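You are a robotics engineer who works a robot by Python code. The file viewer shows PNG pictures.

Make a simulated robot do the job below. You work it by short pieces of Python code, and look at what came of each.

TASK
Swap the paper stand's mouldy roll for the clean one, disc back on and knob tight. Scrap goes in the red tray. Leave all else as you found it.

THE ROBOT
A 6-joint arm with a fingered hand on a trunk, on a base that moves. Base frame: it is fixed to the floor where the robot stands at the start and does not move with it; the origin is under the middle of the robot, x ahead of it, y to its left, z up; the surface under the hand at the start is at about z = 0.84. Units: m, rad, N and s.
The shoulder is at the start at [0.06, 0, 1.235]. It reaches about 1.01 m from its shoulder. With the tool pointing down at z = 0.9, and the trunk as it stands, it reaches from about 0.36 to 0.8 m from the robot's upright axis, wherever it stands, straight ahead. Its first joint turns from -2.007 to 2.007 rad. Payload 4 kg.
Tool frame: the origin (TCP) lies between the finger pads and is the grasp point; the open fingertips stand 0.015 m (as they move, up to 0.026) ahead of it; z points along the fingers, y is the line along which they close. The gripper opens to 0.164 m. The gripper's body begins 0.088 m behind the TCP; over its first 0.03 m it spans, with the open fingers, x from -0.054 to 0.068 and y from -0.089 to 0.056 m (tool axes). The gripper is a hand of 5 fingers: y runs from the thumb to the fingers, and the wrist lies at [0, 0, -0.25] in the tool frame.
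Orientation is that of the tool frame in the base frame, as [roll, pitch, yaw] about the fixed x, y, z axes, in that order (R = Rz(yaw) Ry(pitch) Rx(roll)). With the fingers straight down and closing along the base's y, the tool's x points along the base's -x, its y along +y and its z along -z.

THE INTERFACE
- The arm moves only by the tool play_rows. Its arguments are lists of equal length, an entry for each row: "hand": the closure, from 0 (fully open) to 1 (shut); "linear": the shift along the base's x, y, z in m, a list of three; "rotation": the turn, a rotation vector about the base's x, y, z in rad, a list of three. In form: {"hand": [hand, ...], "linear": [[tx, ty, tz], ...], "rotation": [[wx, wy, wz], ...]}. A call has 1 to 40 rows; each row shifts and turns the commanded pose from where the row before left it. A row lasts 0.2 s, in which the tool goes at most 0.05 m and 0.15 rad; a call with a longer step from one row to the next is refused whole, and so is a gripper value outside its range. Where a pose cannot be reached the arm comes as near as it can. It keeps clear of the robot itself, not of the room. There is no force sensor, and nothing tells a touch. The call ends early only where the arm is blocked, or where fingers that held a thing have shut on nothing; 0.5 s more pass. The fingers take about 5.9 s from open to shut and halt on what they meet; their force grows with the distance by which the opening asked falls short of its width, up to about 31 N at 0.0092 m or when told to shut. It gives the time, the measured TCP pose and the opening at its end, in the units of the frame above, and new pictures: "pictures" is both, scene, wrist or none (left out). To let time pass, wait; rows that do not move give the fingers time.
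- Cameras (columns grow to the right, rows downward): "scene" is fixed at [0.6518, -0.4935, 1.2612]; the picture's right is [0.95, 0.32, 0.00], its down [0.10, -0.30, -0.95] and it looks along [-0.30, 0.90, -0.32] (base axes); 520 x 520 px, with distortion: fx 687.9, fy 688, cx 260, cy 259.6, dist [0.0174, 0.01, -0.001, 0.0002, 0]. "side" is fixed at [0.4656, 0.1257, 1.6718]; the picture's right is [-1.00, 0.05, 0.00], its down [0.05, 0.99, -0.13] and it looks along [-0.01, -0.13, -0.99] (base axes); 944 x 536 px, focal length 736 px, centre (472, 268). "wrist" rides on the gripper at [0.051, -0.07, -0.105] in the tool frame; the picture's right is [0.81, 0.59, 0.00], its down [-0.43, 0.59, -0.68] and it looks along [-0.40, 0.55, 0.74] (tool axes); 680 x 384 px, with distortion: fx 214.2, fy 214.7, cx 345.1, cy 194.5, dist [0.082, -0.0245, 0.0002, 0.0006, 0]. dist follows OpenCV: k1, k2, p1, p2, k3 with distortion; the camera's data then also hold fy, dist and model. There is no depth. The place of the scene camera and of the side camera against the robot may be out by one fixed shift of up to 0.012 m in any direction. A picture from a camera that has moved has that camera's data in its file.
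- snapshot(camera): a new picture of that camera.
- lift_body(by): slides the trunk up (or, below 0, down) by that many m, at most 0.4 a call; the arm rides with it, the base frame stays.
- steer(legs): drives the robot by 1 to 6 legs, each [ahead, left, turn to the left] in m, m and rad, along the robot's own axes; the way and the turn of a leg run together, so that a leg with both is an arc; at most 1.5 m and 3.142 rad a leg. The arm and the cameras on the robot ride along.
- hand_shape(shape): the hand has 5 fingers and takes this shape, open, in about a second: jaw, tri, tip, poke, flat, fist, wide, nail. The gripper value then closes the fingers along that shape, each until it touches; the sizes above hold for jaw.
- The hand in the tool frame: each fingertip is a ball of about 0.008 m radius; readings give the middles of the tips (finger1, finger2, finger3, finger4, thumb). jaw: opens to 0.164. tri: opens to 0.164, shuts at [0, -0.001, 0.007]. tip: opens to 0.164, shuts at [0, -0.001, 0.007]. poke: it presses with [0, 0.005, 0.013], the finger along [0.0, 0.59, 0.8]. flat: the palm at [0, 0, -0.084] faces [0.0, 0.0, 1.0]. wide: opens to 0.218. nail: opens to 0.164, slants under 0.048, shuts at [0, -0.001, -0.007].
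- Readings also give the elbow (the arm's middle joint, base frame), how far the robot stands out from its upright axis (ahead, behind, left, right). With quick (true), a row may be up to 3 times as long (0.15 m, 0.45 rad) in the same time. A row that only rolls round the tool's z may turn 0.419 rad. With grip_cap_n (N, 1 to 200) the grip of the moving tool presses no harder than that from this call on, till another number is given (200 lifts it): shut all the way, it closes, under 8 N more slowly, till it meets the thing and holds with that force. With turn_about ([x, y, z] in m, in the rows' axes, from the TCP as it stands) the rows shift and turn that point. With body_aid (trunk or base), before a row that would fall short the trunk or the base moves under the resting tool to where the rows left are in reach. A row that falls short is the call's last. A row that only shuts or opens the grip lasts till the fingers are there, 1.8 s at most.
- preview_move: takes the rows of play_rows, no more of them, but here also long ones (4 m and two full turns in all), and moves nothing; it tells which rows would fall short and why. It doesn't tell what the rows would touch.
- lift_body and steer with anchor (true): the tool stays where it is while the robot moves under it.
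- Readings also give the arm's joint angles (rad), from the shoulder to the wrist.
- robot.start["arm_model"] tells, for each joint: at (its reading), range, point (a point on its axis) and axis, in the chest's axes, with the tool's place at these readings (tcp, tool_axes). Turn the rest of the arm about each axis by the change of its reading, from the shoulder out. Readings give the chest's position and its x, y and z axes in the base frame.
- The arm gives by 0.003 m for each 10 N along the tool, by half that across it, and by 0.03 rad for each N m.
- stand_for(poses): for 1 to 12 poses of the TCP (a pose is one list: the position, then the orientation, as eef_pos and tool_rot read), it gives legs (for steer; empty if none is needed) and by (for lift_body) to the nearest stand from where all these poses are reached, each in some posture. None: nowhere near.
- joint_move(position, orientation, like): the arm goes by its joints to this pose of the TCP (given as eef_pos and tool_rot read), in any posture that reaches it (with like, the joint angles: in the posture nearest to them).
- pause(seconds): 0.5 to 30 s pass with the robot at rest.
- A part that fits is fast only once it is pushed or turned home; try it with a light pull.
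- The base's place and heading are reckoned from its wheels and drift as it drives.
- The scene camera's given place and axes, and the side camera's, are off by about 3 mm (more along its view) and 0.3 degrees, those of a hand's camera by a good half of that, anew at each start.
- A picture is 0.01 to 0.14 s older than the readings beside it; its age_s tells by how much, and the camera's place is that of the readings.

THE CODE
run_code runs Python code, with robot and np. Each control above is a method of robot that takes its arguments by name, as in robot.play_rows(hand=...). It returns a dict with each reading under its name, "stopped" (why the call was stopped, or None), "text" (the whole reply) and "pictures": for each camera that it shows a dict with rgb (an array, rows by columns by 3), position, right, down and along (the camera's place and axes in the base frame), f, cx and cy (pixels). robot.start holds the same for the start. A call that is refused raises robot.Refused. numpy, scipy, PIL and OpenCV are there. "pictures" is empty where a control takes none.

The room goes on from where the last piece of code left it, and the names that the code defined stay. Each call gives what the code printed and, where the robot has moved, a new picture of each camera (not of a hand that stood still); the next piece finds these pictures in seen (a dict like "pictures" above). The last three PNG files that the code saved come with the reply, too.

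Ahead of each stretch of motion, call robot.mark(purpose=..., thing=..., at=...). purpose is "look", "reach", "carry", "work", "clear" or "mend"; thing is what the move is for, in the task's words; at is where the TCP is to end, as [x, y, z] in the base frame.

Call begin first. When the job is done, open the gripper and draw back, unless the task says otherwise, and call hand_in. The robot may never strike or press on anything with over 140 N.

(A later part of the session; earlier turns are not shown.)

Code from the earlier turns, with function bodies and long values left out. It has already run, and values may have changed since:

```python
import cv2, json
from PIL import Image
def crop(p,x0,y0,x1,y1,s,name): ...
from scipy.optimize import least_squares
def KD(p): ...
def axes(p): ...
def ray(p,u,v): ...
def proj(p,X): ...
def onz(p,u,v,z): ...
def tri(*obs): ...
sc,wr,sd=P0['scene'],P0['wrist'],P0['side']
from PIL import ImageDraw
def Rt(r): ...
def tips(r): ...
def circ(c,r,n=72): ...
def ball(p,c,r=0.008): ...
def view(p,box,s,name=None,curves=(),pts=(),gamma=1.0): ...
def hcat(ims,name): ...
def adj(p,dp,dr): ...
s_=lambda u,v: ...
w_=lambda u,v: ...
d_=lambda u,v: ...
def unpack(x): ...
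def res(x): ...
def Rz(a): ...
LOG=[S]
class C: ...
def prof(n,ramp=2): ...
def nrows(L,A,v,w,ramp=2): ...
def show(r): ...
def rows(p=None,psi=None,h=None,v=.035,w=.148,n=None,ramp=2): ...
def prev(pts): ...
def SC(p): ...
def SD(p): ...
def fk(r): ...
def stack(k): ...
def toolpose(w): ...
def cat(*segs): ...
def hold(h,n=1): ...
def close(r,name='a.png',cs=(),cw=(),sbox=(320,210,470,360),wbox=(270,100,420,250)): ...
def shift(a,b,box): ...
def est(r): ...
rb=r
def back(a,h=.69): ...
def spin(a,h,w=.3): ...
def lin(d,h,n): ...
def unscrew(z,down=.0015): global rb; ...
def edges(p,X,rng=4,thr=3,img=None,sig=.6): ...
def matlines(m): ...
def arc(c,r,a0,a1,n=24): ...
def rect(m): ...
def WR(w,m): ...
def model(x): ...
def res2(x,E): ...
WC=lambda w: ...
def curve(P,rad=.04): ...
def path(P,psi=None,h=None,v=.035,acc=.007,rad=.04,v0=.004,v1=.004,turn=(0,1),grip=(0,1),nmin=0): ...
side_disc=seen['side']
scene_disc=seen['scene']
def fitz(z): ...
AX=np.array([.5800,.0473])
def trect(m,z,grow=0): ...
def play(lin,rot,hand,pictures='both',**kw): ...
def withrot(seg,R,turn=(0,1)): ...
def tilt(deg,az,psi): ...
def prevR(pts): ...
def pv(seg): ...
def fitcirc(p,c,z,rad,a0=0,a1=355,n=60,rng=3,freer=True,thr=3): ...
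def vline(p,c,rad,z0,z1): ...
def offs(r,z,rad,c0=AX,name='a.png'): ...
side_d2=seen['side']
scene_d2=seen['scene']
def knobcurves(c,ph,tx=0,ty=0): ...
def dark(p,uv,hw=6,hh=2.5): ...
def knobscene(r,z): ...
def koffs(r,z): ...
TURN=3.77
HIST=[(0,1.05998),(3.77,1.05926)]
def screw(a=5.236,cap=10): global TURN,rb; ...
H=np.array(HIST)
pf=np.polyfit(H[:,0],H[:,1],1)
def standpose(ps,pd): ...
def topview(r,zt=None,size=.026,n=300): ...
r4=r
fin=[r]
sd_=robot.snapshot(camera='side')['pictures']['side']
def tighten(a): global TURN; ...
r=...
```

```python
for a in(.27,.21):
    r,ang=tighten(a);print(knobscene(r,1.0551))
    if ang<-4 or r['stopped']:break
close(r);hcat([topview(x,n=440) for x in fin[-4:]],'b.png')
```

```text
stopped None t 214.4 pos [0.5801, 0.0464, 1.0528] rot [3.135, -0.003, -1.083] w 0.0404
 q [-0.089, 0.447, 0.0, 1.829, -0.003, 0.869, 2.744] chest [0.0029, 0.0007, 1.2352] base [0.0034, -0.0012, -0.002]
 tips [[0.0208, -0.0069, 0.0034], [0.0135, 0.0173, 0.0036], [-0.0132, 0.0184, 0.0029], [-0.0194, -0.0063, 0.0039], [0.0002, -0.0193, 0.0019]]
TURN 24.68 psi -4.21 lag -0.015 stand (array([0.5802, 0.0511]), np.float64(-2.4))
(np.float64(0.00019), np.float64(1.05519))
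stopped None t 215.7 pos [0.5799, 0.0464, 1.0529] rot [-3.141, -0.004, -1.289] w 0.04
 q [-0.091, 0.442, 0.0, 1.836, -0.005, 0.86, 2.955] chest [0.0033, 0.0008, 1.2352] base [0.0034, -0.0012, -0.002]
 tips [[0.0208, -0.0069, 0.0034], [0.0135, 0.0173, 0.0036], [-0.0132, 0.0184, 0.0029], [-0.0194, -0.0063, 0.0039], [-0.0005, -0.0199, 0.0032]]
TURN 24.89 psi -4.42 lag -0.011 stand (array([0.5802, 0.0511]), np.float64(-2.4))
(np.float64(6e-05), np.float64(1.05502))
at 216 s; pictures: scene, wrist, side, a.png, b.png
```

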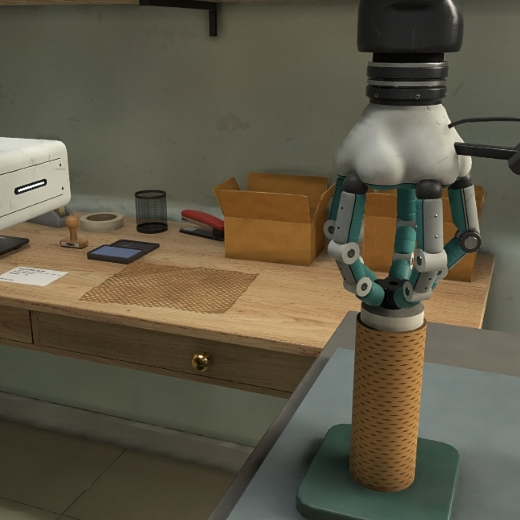

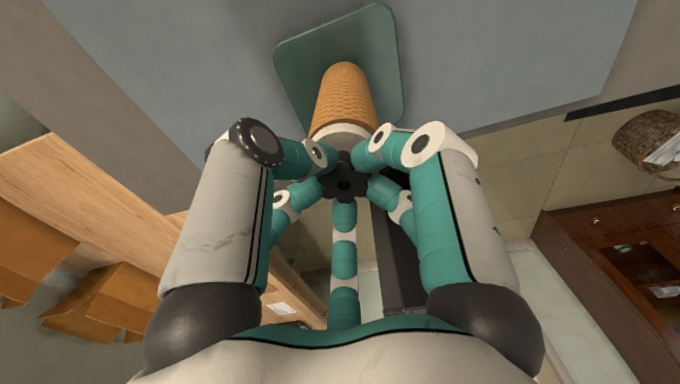

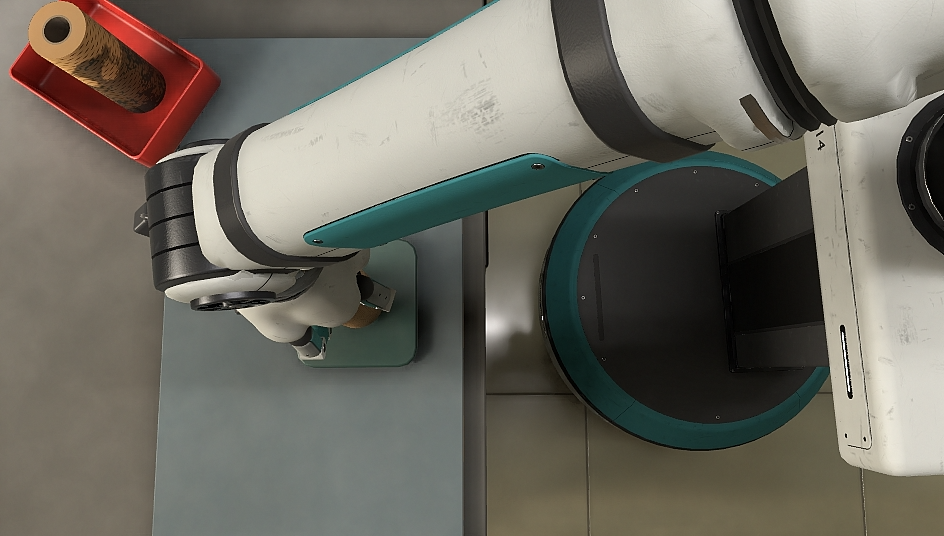

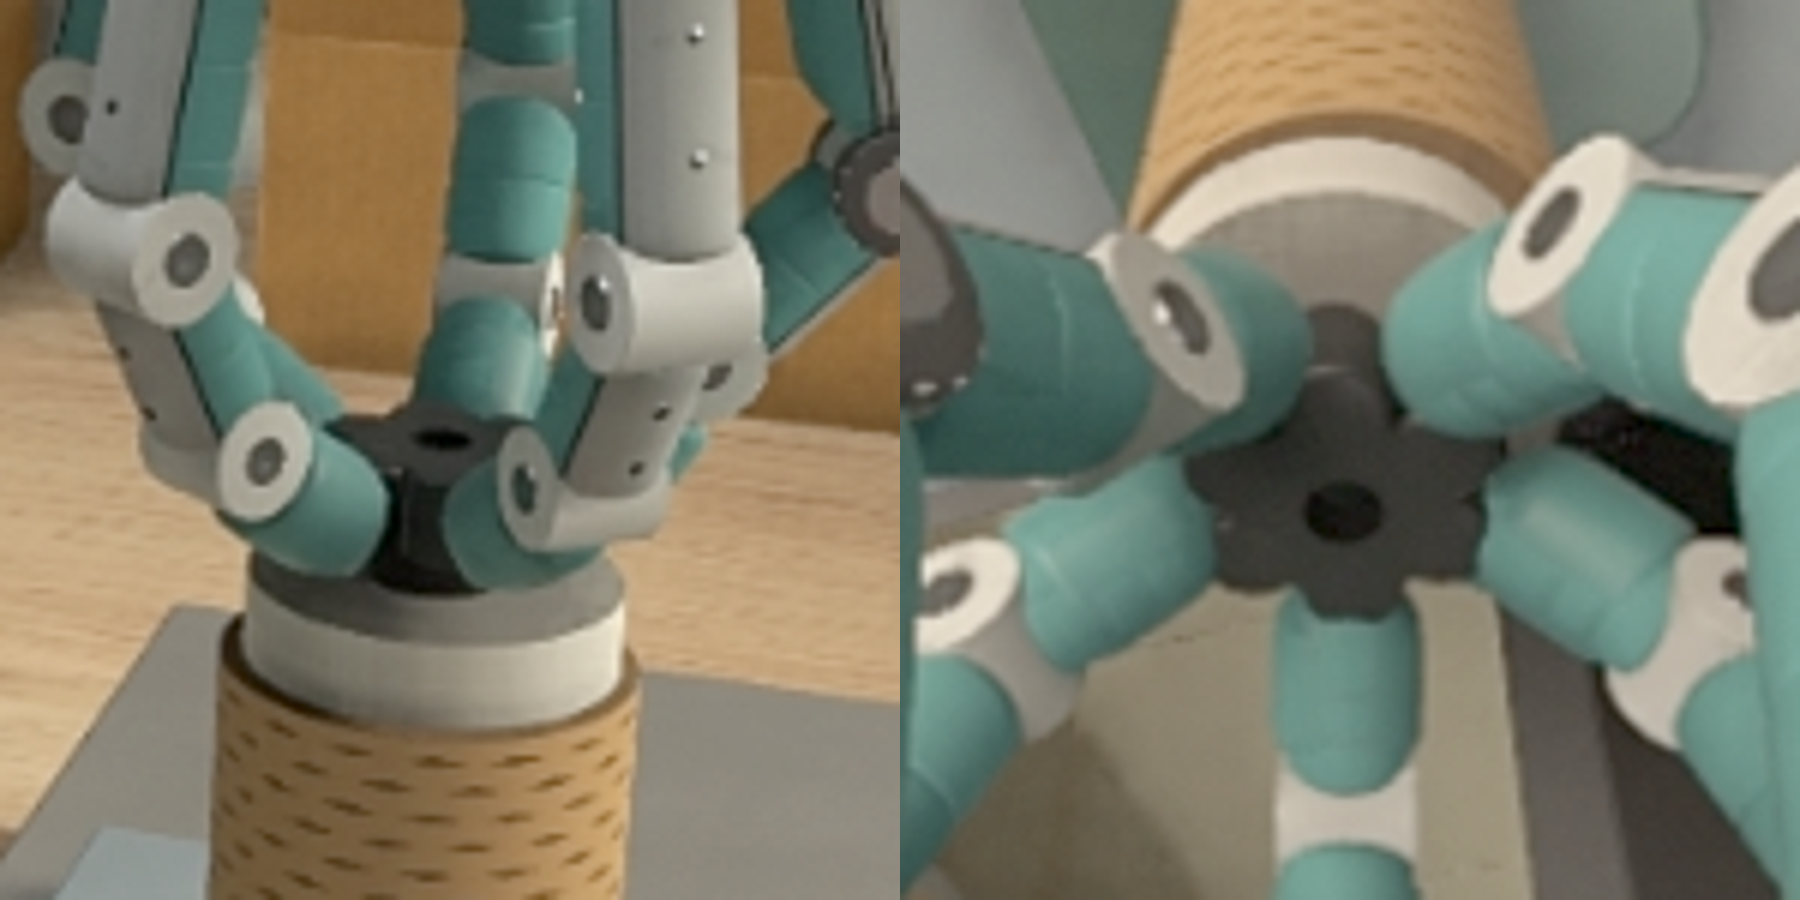

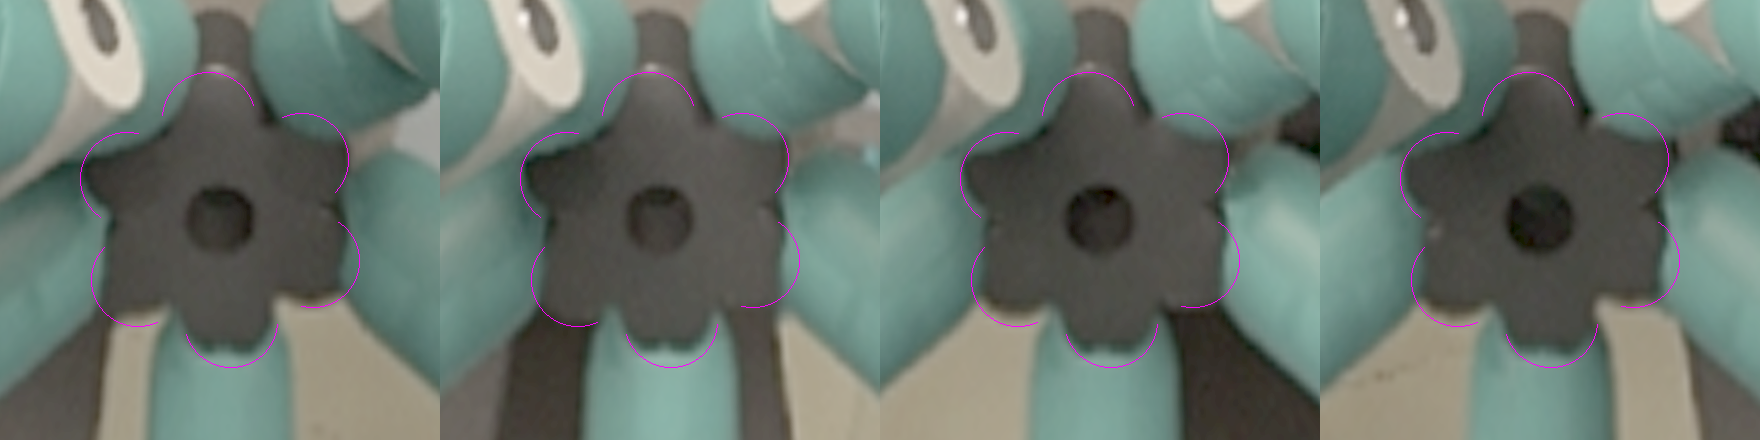

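```python
robot.mark(purpose='reach',thing='knob',at=[*AX,1.053])
rb=play(*cat(hold(.69),back(2.094)));print(est(rb),knobscene(rb,1.055))
robot.mark(purpose='work',thing='knob',at=[*AX,1.053])
r=play(*cat(rows(C.p+[0,0,-.0008],None,.76,n=2),hold(.88),hold(.88,2)),grip_cap_n=24);fin=[r]
for a in(.2,.15):
    r,ang=tighten(a)
    if ang<-4 or r['stopped']:break
close(r);hcat([topview(x,n=440) for x in [rb]+fin[-3:]],'b.png')
```

```text
stopped None t 218.5 pos [0.5801, 0.0468, 1.0542] rot [3.139, 0.004, 0.808] w 0.0507
 q [-0.091, 0.442, 0.0, 1.833, -0.003, 0.866, 0.855] chest [0.0025, 0.001, 1.2352] base [0.0034, -0.0012, -0.002]
 tips [[0.0307, -0.0097, 0.0059], [0.019, 0.0268, 0.0071], [-0.0196, 0.0264, 0.0058], [-0.032, -0.0098, 0.0062], [0.0001, -0.0329, 0.0062]]
[0.5798 0.047  1.0545] (np.float64(-0.0153), np.float64(1.05364))
stopped None t 220.8 pos [0.5782, 0.0473, 1.0532] rot [3.137, 0.004, 0.802] w 0.0395
 q [-0.089, 0.443, 0.0, 1.834, -0.005, 0.862, 0.86] chest [0.0031, 0.0009, 1.2351] base [0.0034, -0.0012, -0.002]
 tips [[0.02, -0.0073, 0.0035], [0.0126, 0.0178, 0.004], [-0.0129, 0.0176, 0.0037], [-0.0204, -0.0065, 0.0035], [-0.0002, -0.02, 0.0031]]
stopped None t 221.6 pos [0.5778, 0.0473, 1.0532] rot [3.139, 0.003, 0.609] w 0.0393
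 q [-0.089, 0.442, 0.0, 1.836, -0.003, 0.862, 1.052] chest [0.0026, 0.001, 1.2353] base [0.0034, -0.0012, -0.002]
 tips [[0.0203, -0.0079, 0.0035], [0.0145, 0.0176, 0.0044], [-0.0117, 0.018, 0.0036], [-0.0201, -0.0061, 0.0034], [-0.0002, -0.02, 0.0031]]
TURN 25.09 psi -2.526 lag -0.007 stand (array([0.5802, 0.0512]), np.float64(-2.4))
stopped None t 222.5 pos [0.5778, 0.0473, 1.0532] rot [3.14, 0.002, 0.458] w 0.0393
 q [-0.089, 0.442, 0.0, 1.836, -0.003, 0.862, 1.204] chest [0.0026, 0.0013, 1.2354] base [0.0034, -0.0012, -0.002]
 tips [[0.0199, -0.0064, 0.0041], [0.0145, 0.0176, 0.0044], [-0.0134, 0.0181, 0.0037], [-0.0201, -0.0061, 0.0034], [-0.0002, -0.02, 0.0031]]
TURN 25.24 psi -2.676 lag -0.008 stand (array([0.5802, 0.0511]), np.float64(-2.4))
at 222 s; pictures: scene, wrist, side, a.png, b.png
```

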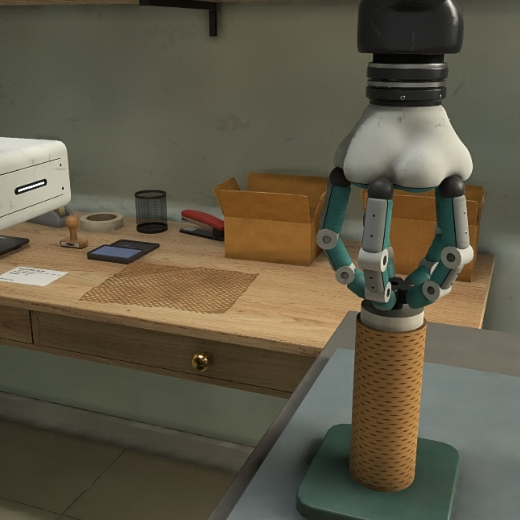

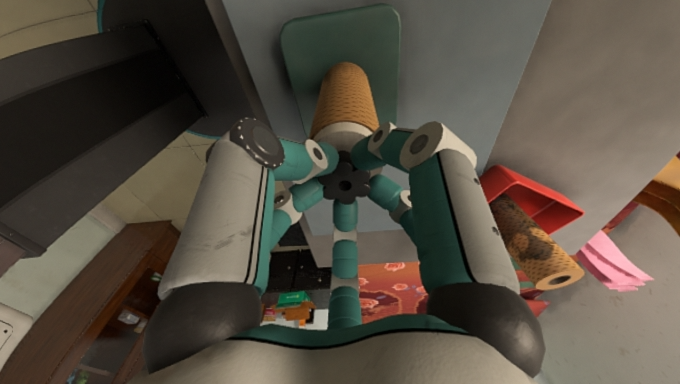

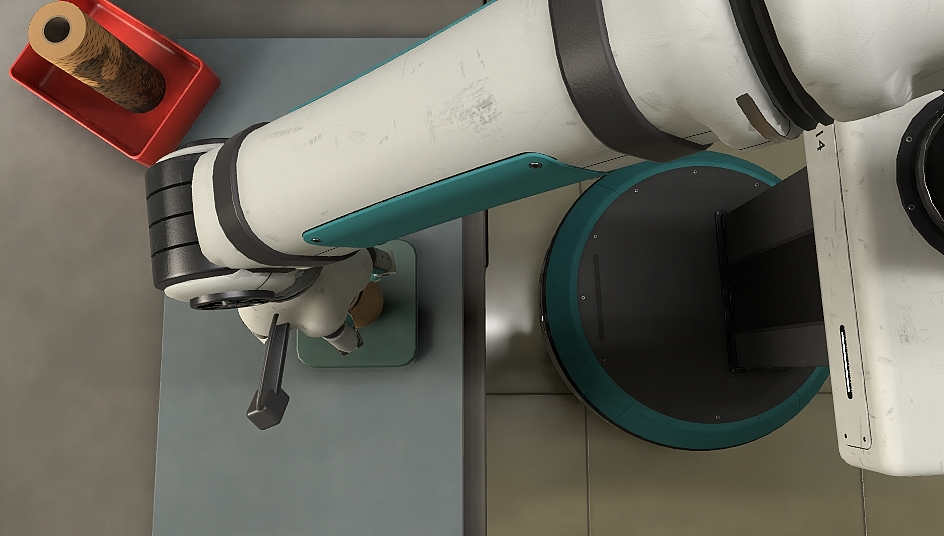

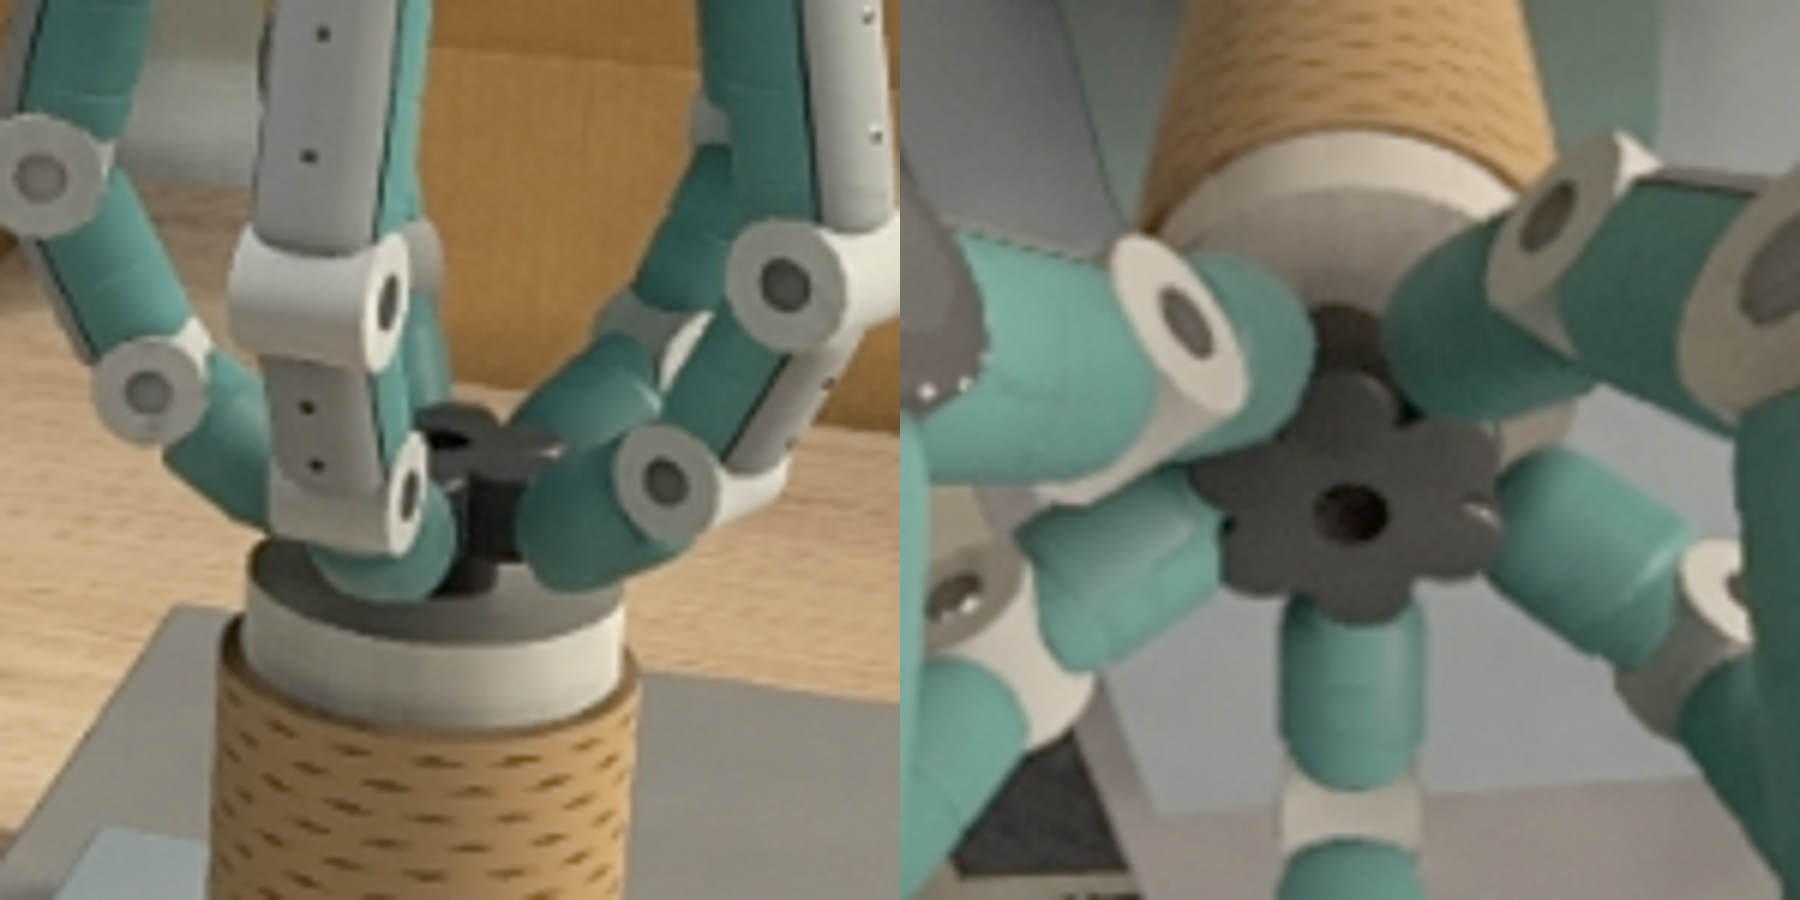

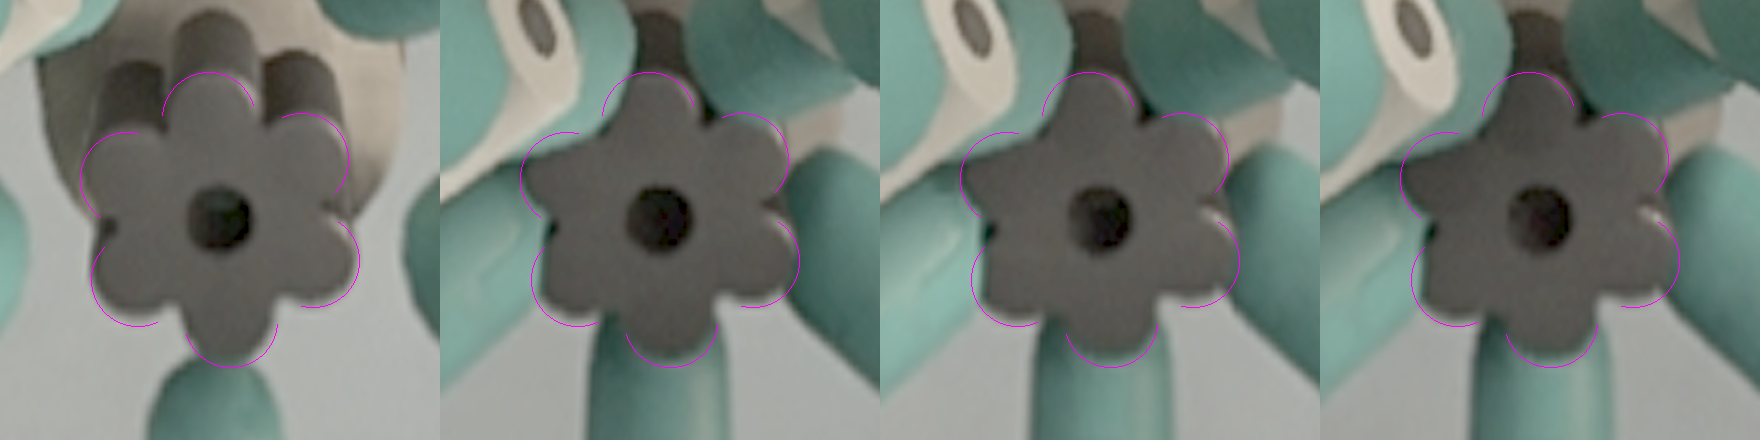

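```python
for a in(.2,.2):
    r,ang=tighten(a);print(knobscene(r,1.055))
    if ang<-3.5 or r['stopped']:break
close(r);hcat([topview(x,n=440) for x in fin[-4:]],'b.png')
```

```text
stopped None t 223.3 pos [0.5778, 0.0476, 1.0532] rot [3.14, 0.004, 0.257] w 0.0392
 q [-0.089, 0.442, 0.0, 1.836, -0.002, 0.862, 1.407] chest [0.0026, 0.0011, 1.2353] base [0.0034, -0.0012, -0.002]
 tips [[0.0199, -0.0064, 0.0041], [0.0145, 0.0176, 0.0044], [-0.0134, 0.0181, 0.0037], [-0.0201, -0.0061, 0.0034], [-0.0002, -0.02, 0.0031]]
TURN 25.44 psi -2.876 lag -0.009 stand (array([0.5802, 0.0512]), np.float64(-2.4))
(np.float64(0.00044), np.float64(1.05502))
stopped None t 224.0 pos [0.5779, 0.0475, 1.0534] rot [3.138, 0.003, 0.062] w 0.0387
 q [-0.089, 0.443, 0.0, 1.834, -0.003, 0.864, 1.6] chest [0.0025, 0.0014, 1.2353] base [0.0034, -0.0012, -0.002]
 tips [[0.0199, -0.0064, 0.0041], [0.013, 0.0171, 0.0034], [-0.0134, 0.0181, 0.0037], [-0.0192, -0.0079, 0.0044], [-0.0002, -0.02, 0.0031]]
TURN 25.64 psi -3.076 lag -0.004 stand (array([0.5802, 0.0512]), np.float64(-2.4))
(np.float64(0.00028), np.float64(1.05493))
at 224 s; pictures: scene, wrist, side, a.png, b.png
```

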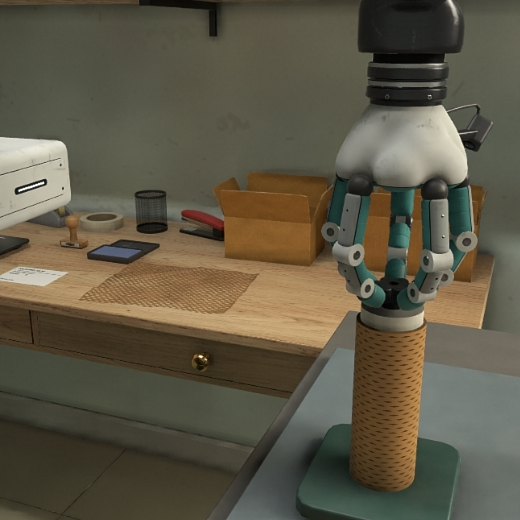

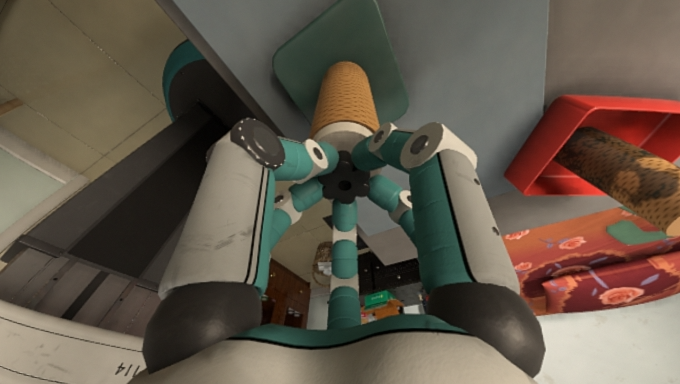

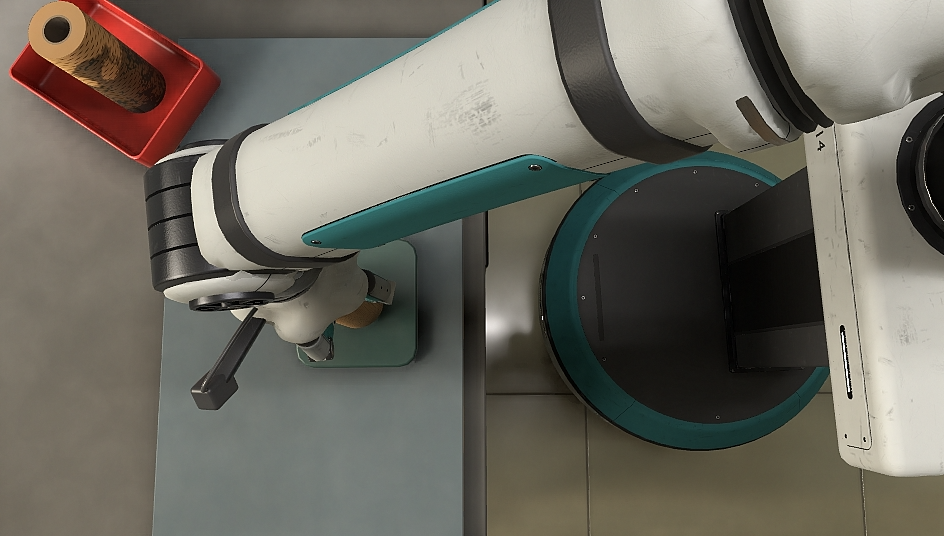

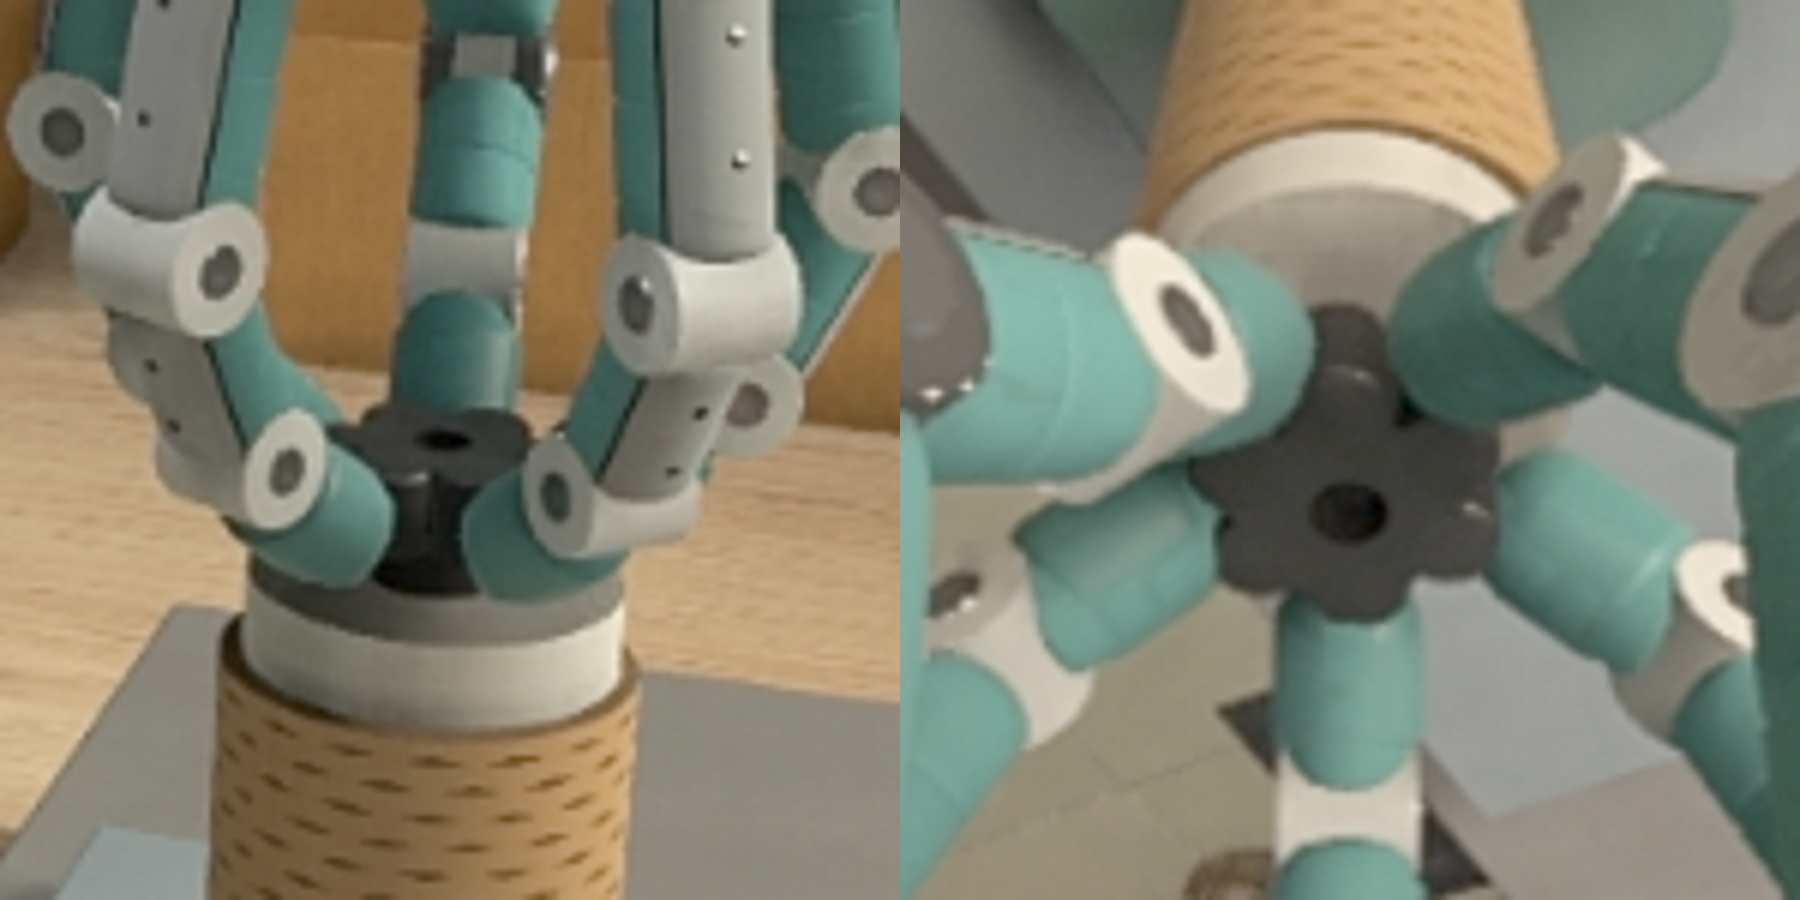

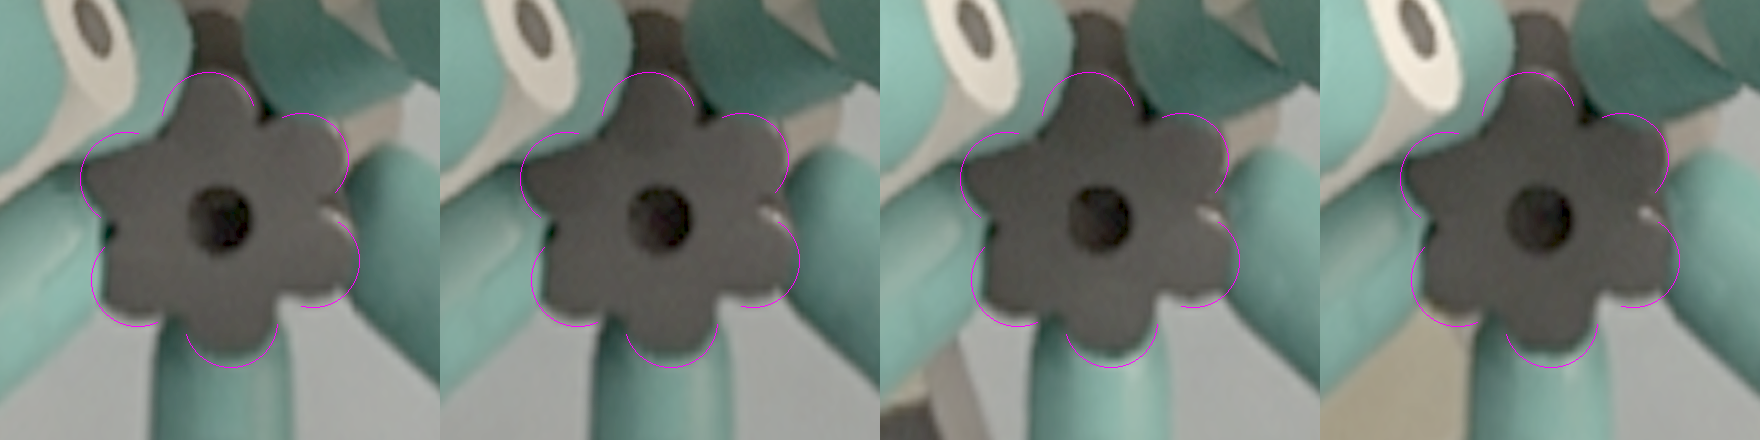

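```python
def inhand(a,b):
    A,B=[np.asarray(x['pictures']['wrist']['rgb']).astype(np.float32).mean(2)[160:208,316:374] for x in(a,b)]
    return round(float(np.corrcoef(np.minimum(A,60).ravel(),np.minimum(B,60).ravel())[0,1]),3)
for a in(.2,.2,.2):
    r,ang=tighten(a);cc=inhand(fin[-2],r);print(knobscene(r,1.055),cc)
    lag=(r['tool_rot'][2]-np.pi-C.psi+np.pi)%(2*np.pi)-np.pi
    if ang<-3.3 or r['stopped'] or lag>.008 or cc<.8:break
close(r);hcat([topview(x,n=440) for x in fin[-4:]],'b.png')
```

```text
stopped None t 224.8 pos [0.5778, 0.0474, 1.0533] rot [-3.141, -0.004, -0.146] w 0.0385
 q [-0.087, 0.44, 0.0, 1.84, 0.0, 0.857, 1.805] chest [0.0025, 0.0015, 1.2354] base [0.0034, -0.0012, -0.002]
 tips [[0.0199, -0.0064, 0.0041], [0.013, 0.0171, 0.0034], [-0.0134, 0.0181, 0.0037], [-0.0192, -0.0079, 0.0044], [-0.0002, -0.02, 0.0031]]
TURN 25.84 psi -3.276 lag -0.012 stand (array([0.5802, 0.0511]), np.float64(-2.4))
(np.float64(0.0), np.float64(1.05486)) 0.978
stopped None t 225.6 pos [0.5778, 0.0474, 1.0533] rot [-3.141, 0.0, -0.34] w 0.0386
 q [-0.089, 0.44, 0.0, 1.838, 0.0, 0.86, 1.998] chest [0.0027, 0.0011, 1.2353] base [0.0034, -0.0012, -0.002]
 tips [[0.0199, -0.0064, 0.0041], [0.013, 0.0171, 0.0034], [-0.0134, 0.0181, 0.0037], [-0.0192, -0.0079, 0.0044], [-0.0002, -0.02, 0.0031]]
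TURN 26.04 psi -3.476 lag -0.006 stand (array([0.5803, 0.0511]), np.float64(-2.3))
(np.float64(-0.00696), np.float64(1.05427)) 0.976
stopped None t 226.4 pos [0.5777, 0.0473, 1.0531] rot [3.14, -0.002, -0.544] w 0.0397
 q [-0.087, 0.442, 0.0, 1.836, 0.0, 0.862, 2.203] chest [0.0026, 0.0015, 1.2353] base [0.0034, -0.0012, -0.002]
 tips [[0.0214, -0.007, 0.0042], [0.013, 0.0171, 0.0034], [-0.0134, 0.0181, 0.0037], [-0.0192, -0.0079, 0.0044], [-0.0002, -0.02, 0.0031]]
TURN 26.24 psi -3.676 lag -0.01 stand (array([0.5802, 0.0511]), np.float64(-2.3))
(np.float64(-0.00287), np.float64(1.05723)) 0.845
at 226 s; pictures: scene, wrist, side, a.png, b.png
```

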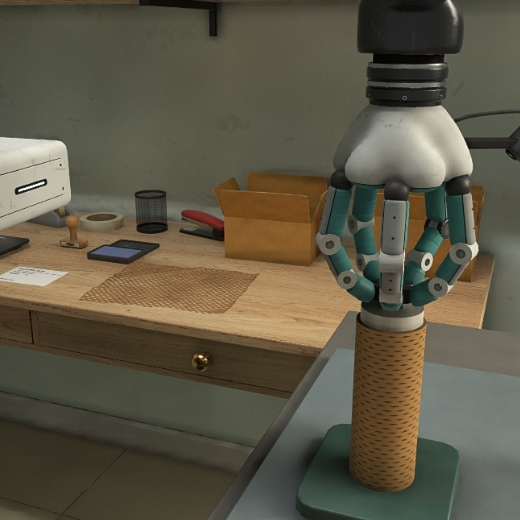

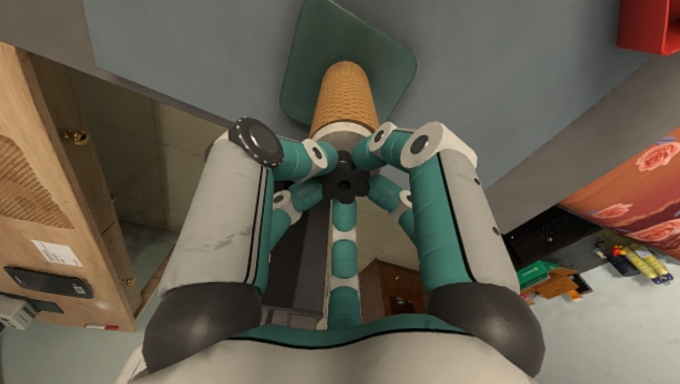

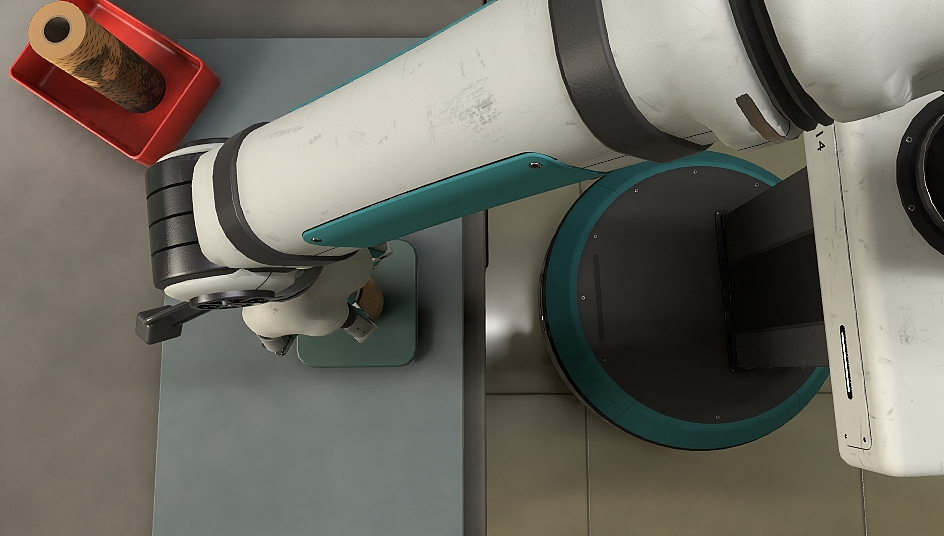

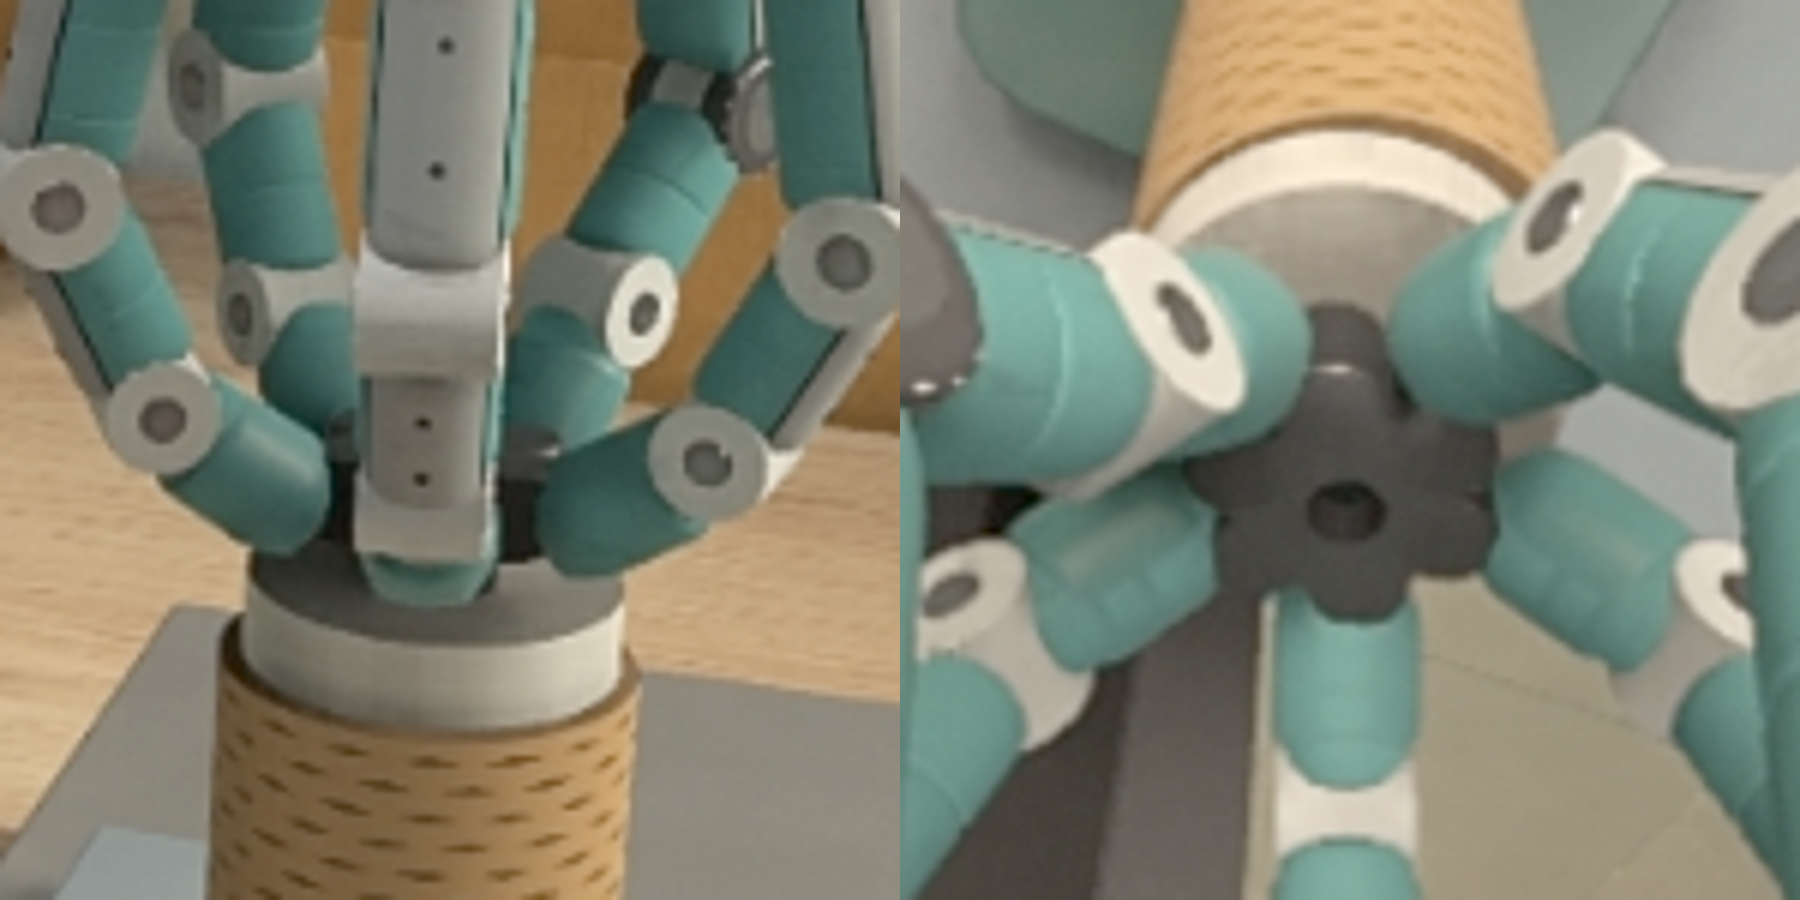

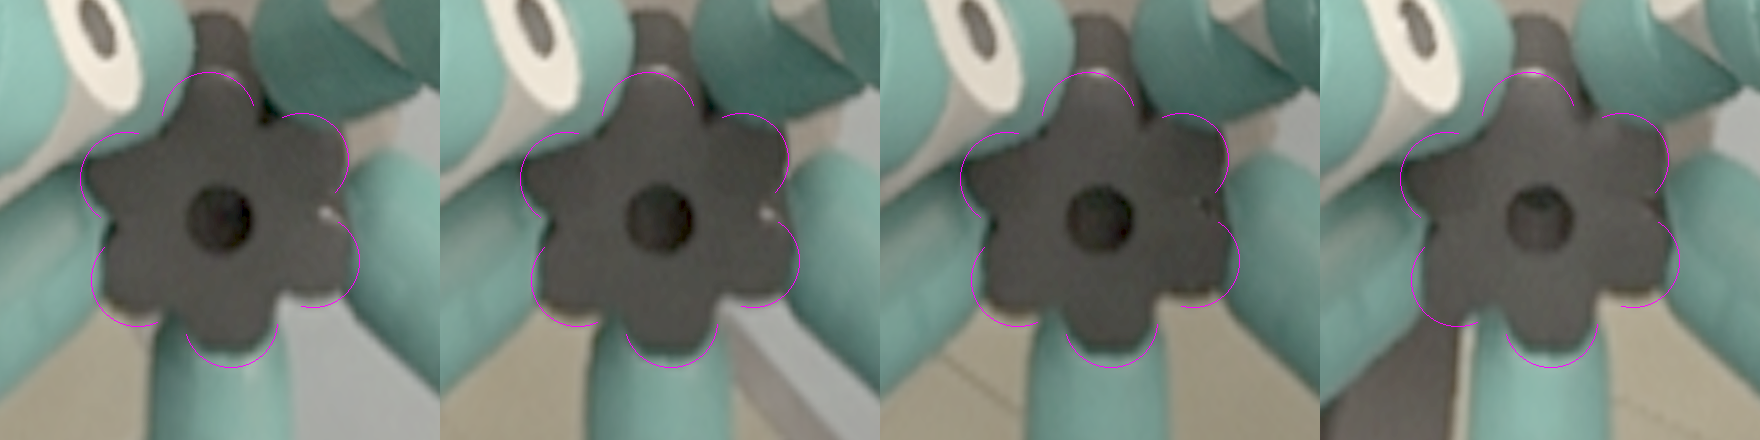

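```python
def discz(p):
    s=SC(p);a=fitcirc(s,AX,1.0352,.026,255,300,n=30,freer=False,rng=2.5,thr=1)[0];b=fitcirc(s,AX,1.0233,.026,235,320,n=40,freer=False,rng=1.5,thr=1)[0]
    return np.round((a[:2]-AX)*1e3,2),np.round((b[:2]-AX)*1e3,2)
def twist(r):
    w=WC(r['pictures']['wrist']);z=1.0552;ho=fitcirc(w,AX,z,.004,n=30,rng=4,thr=1)[0];az=np.degrees(np.arctan2(*(-w['along'][:2])[::-1]))
    def cur(ph):
        o=[]
        for j,(a0,a1) in((3,(30,75)),(3,(-70,-30)),(4,(-75,-30)),(2,(30,70)),(0,(-70,-30))):
            a=az+ph+60*j;o.append(arc([ho[0]+.012*np.cos(np.radians(a)),ho[1]+.012*np.sin(np.radians(a)),z],.0052,a+a0,a+a1,8))
        return o
    x=np.array([4.])
    for _ in range(2):
        E=[edges(w,X,1.8,4) for X in cur(x[0])]
        f=lambda y:np.concatenate([((proj(w,X[i])-q)*n).sum(1) for X,(i,q,n) in zip(cur(y[0]),E) if len(i)])
        x=least_squares(f,x,loss='soft_l1',f_scale=.3).x
    return round(x[0],1)
print('start',discz(sc),'old, knob off',discz(scene_disc),'new, knob off',discz(scene_d2))
RW=[x for x in LOG if 'wrist' in x['pictures'] and x['clock']>199]
for x in RW: print(x['clock'],x['joint angles'][6],discz(x['pictures']['scene']),'twist',twist(x),'roll',shift(r4['pictures']['scene'],x['pictures']['scene'],(368,345,408,420))[0])
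```

```text
start (array([-0.77, -0.18]), array([-0.17,  0.44])) old, knob off (array([-0.46, -0.12]), array([-0.45, -0.06])) new, knob off (array([0.11, 0.36]), array([0.07, 0.64]))
200.4 2.777 (array([0.51, 0.51]), array([0.19, 0.79])) twist 4.0 roll [-0. -0.]
204.9 -2.457 (array([0.52, 0.38]), array([0.2 , 0.75])) twist 4.2 roll [0.0204 0.0154]
209.7 1.524 (array([0.45, 0.5 ]), array([0.12, 0.75])) twist 4.5 roll [0.0171 0.0355]
211.0 1.873 (array([0.28, 0.42]), array([0.11, 0.7 ])) twist 3.9 roll [-0.0081  0.0478]
212.0 2.173 (array([0.25, 0.47]), array([0.15, 0.71])) twist 4.1 roll [-0.022   0.0392]
213.1 2.473 (array([0.42, 0.49]), array([0.11, 0.71])) twist 4.3 roll [-0.0794  0.0504]
214.4 2.744 (array([0.41, 0.47]), array([0.14, 0.72])) twist 3.8 roll [-0.0799  0.0206]
215.7 2.955 (array([0.39, 0.44]), array([0.07, 0.72])) twist 4.1 roll [-0.1333 -0.0007]
218.5 0.855 (array([-3.96,  1.72]), array([0.17, 0.62])) twist 4.6 roll [-0.093   0.0001]
220.8 0.86 (array([0.31, 0.47]), array([0.01, 0.56])) twist 3.9 roll [-0.1094  0.0063]
221.6 1.052 (array([0.09, 0.44]), array([0.07, 0.73])) twist 5.4 roll [-0.1109 -0.0034]
222.5 1.204 (array([-0.06,  0.42]), array([0.03, 0.72])) twist 6.1 roll [-0.1283 -0.0203]
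223.3 1.407 (array([0.07, 0.32]), array([0.04, 0.67])) twist 4.5 roll [-0.2988  0.0366]
224.0 1.6 (array([0.17, 0.26]), array([0.05, 0.63])) twist 6.0 roll [-0.344   0.0577]
224.8 1.805 (array([0.07, 0.19]), array([0.05, 0.62])) twist 5.1 roll [-0.4442  0.0535]
225.6 1.998 (array([0.03, 0.16]), array([-0.03,  0.43])) twist 5.4 roll [-0.5589  0.0705]
226.4 2.203 (array([-0.21,  0.08]), array([0.05, 0.57])) twist 7.0 roll [-0.6194  0.0652]
at 226 s; pictures: none, as the robot has not moved
```

```python
for a in(.25,.25,.24):
    r,ang=tighten(a);tw=twist(r);print(knobscene(r,1.0548),'twist',tw,discz(r['pictures']['scene']),shift(r4['pictures']['scene'],r['pictures']['scene'],(368,345,408,420)))
    if ang<-3.3 or r['stopped'] or tw>12 or tw<2:break
close(r);hcat([topview(x,n=440) for x in fin[-4:]],'b.png')
```

```text
stopped None t 227.4 pos [0.5777, 0.0475, 1.0533] rot [3.139, 0.0, -0.787] w 0.0386
 q [-0.089, 0.443, 0.0, 1.834, -0.002, 0.864, 2.447] chest [0.0029, 0.0025, 1.2357] base [0.0034, -0.0012, -0.002]
 tips [[0.0214, -0.007, 0.0042], [0.0142, 0.0175, 0.0038], [-0.0114, 0.0183, 0.0044], [-0.0198, -0.0058, 0.0035], [-0.0002, -0.02, 0.0031]]
TURN 26.49 psi -3.926 lag -0.003 stand (array([0.5803, 0.0511]), np.float64(-2.5))
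(np.float64(0.00181), np.float64(1.055)) twist 7.0 (array([-0.24,  0.03]), array([-0.06,  0.5 ])) (array([-0.7096,  0.1053], dtype=float32), 0.996)
stopped None t 228.5 pos [0.5785, 0.0463, 1.0528] rot [-3.141, -0.004, -1.036] w 0.0387
 q [-0.089, 0.442, 0.0, 1.838, -0.003, 0.859, 2.697] chest [0.003, 0.0026, 1.2356] base [0.0034, -0.0012, -0.002]
 tips [[0.0214, -0.007, 0.0042], [0.0142, 0.0169, 0.0043], [-0.0114, 0.0183, 0.0044], [-0.0198, -0.0058, 0.0035], [-0.0002, -0.02, 0.0031]]
TURN 26.74 psi -4.176 lag -0.002 stand (array([0.5802, 0.0511]), np.float64(-2.4))
(np.float64(0.00024), np.float64(1.05479)) twist 9.3 (array([-0.12,  0.02]), array([-0.06,  0.43])) (array([-0.7922,  0.1214], dtype=float32), 0.993)
stopped None t 229.6 pos [0.5787, 0.0464, 1.0528] rot [-3.138, -0.002, -1.275] w 0.0384
 q [-0.087, 0.44, 0.0, 1.841, 0.0, 0.855, 2.934] chest [0.0033, 0.0026, 1.2356] base [0.0034, -0.0012, -0.002]
 tips [[0.0214, -0.007, 0.0042], [0.0142, 0.0169, 0.0043], [-0.0114, 0.0183, 0.0044], [-0.02, -0.005, 0.0043], [-0.0002, -0.02, 0.0031]]
TURN 26.98 psi -4.416 lag -0.001 stand (array([0.5802, 0.0511]), np.float64(-2.5))
(np.float64(-0.00019), np.float64(1.05472)) twist 7.3 (array([-0.  , -0.02]), array([-0.01,  0.34])) (array([-0.9875,  0.1398], dtype=float32), 0.994)
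at 230 s; pictures: scene, wrist, side, a.png, b.png
```

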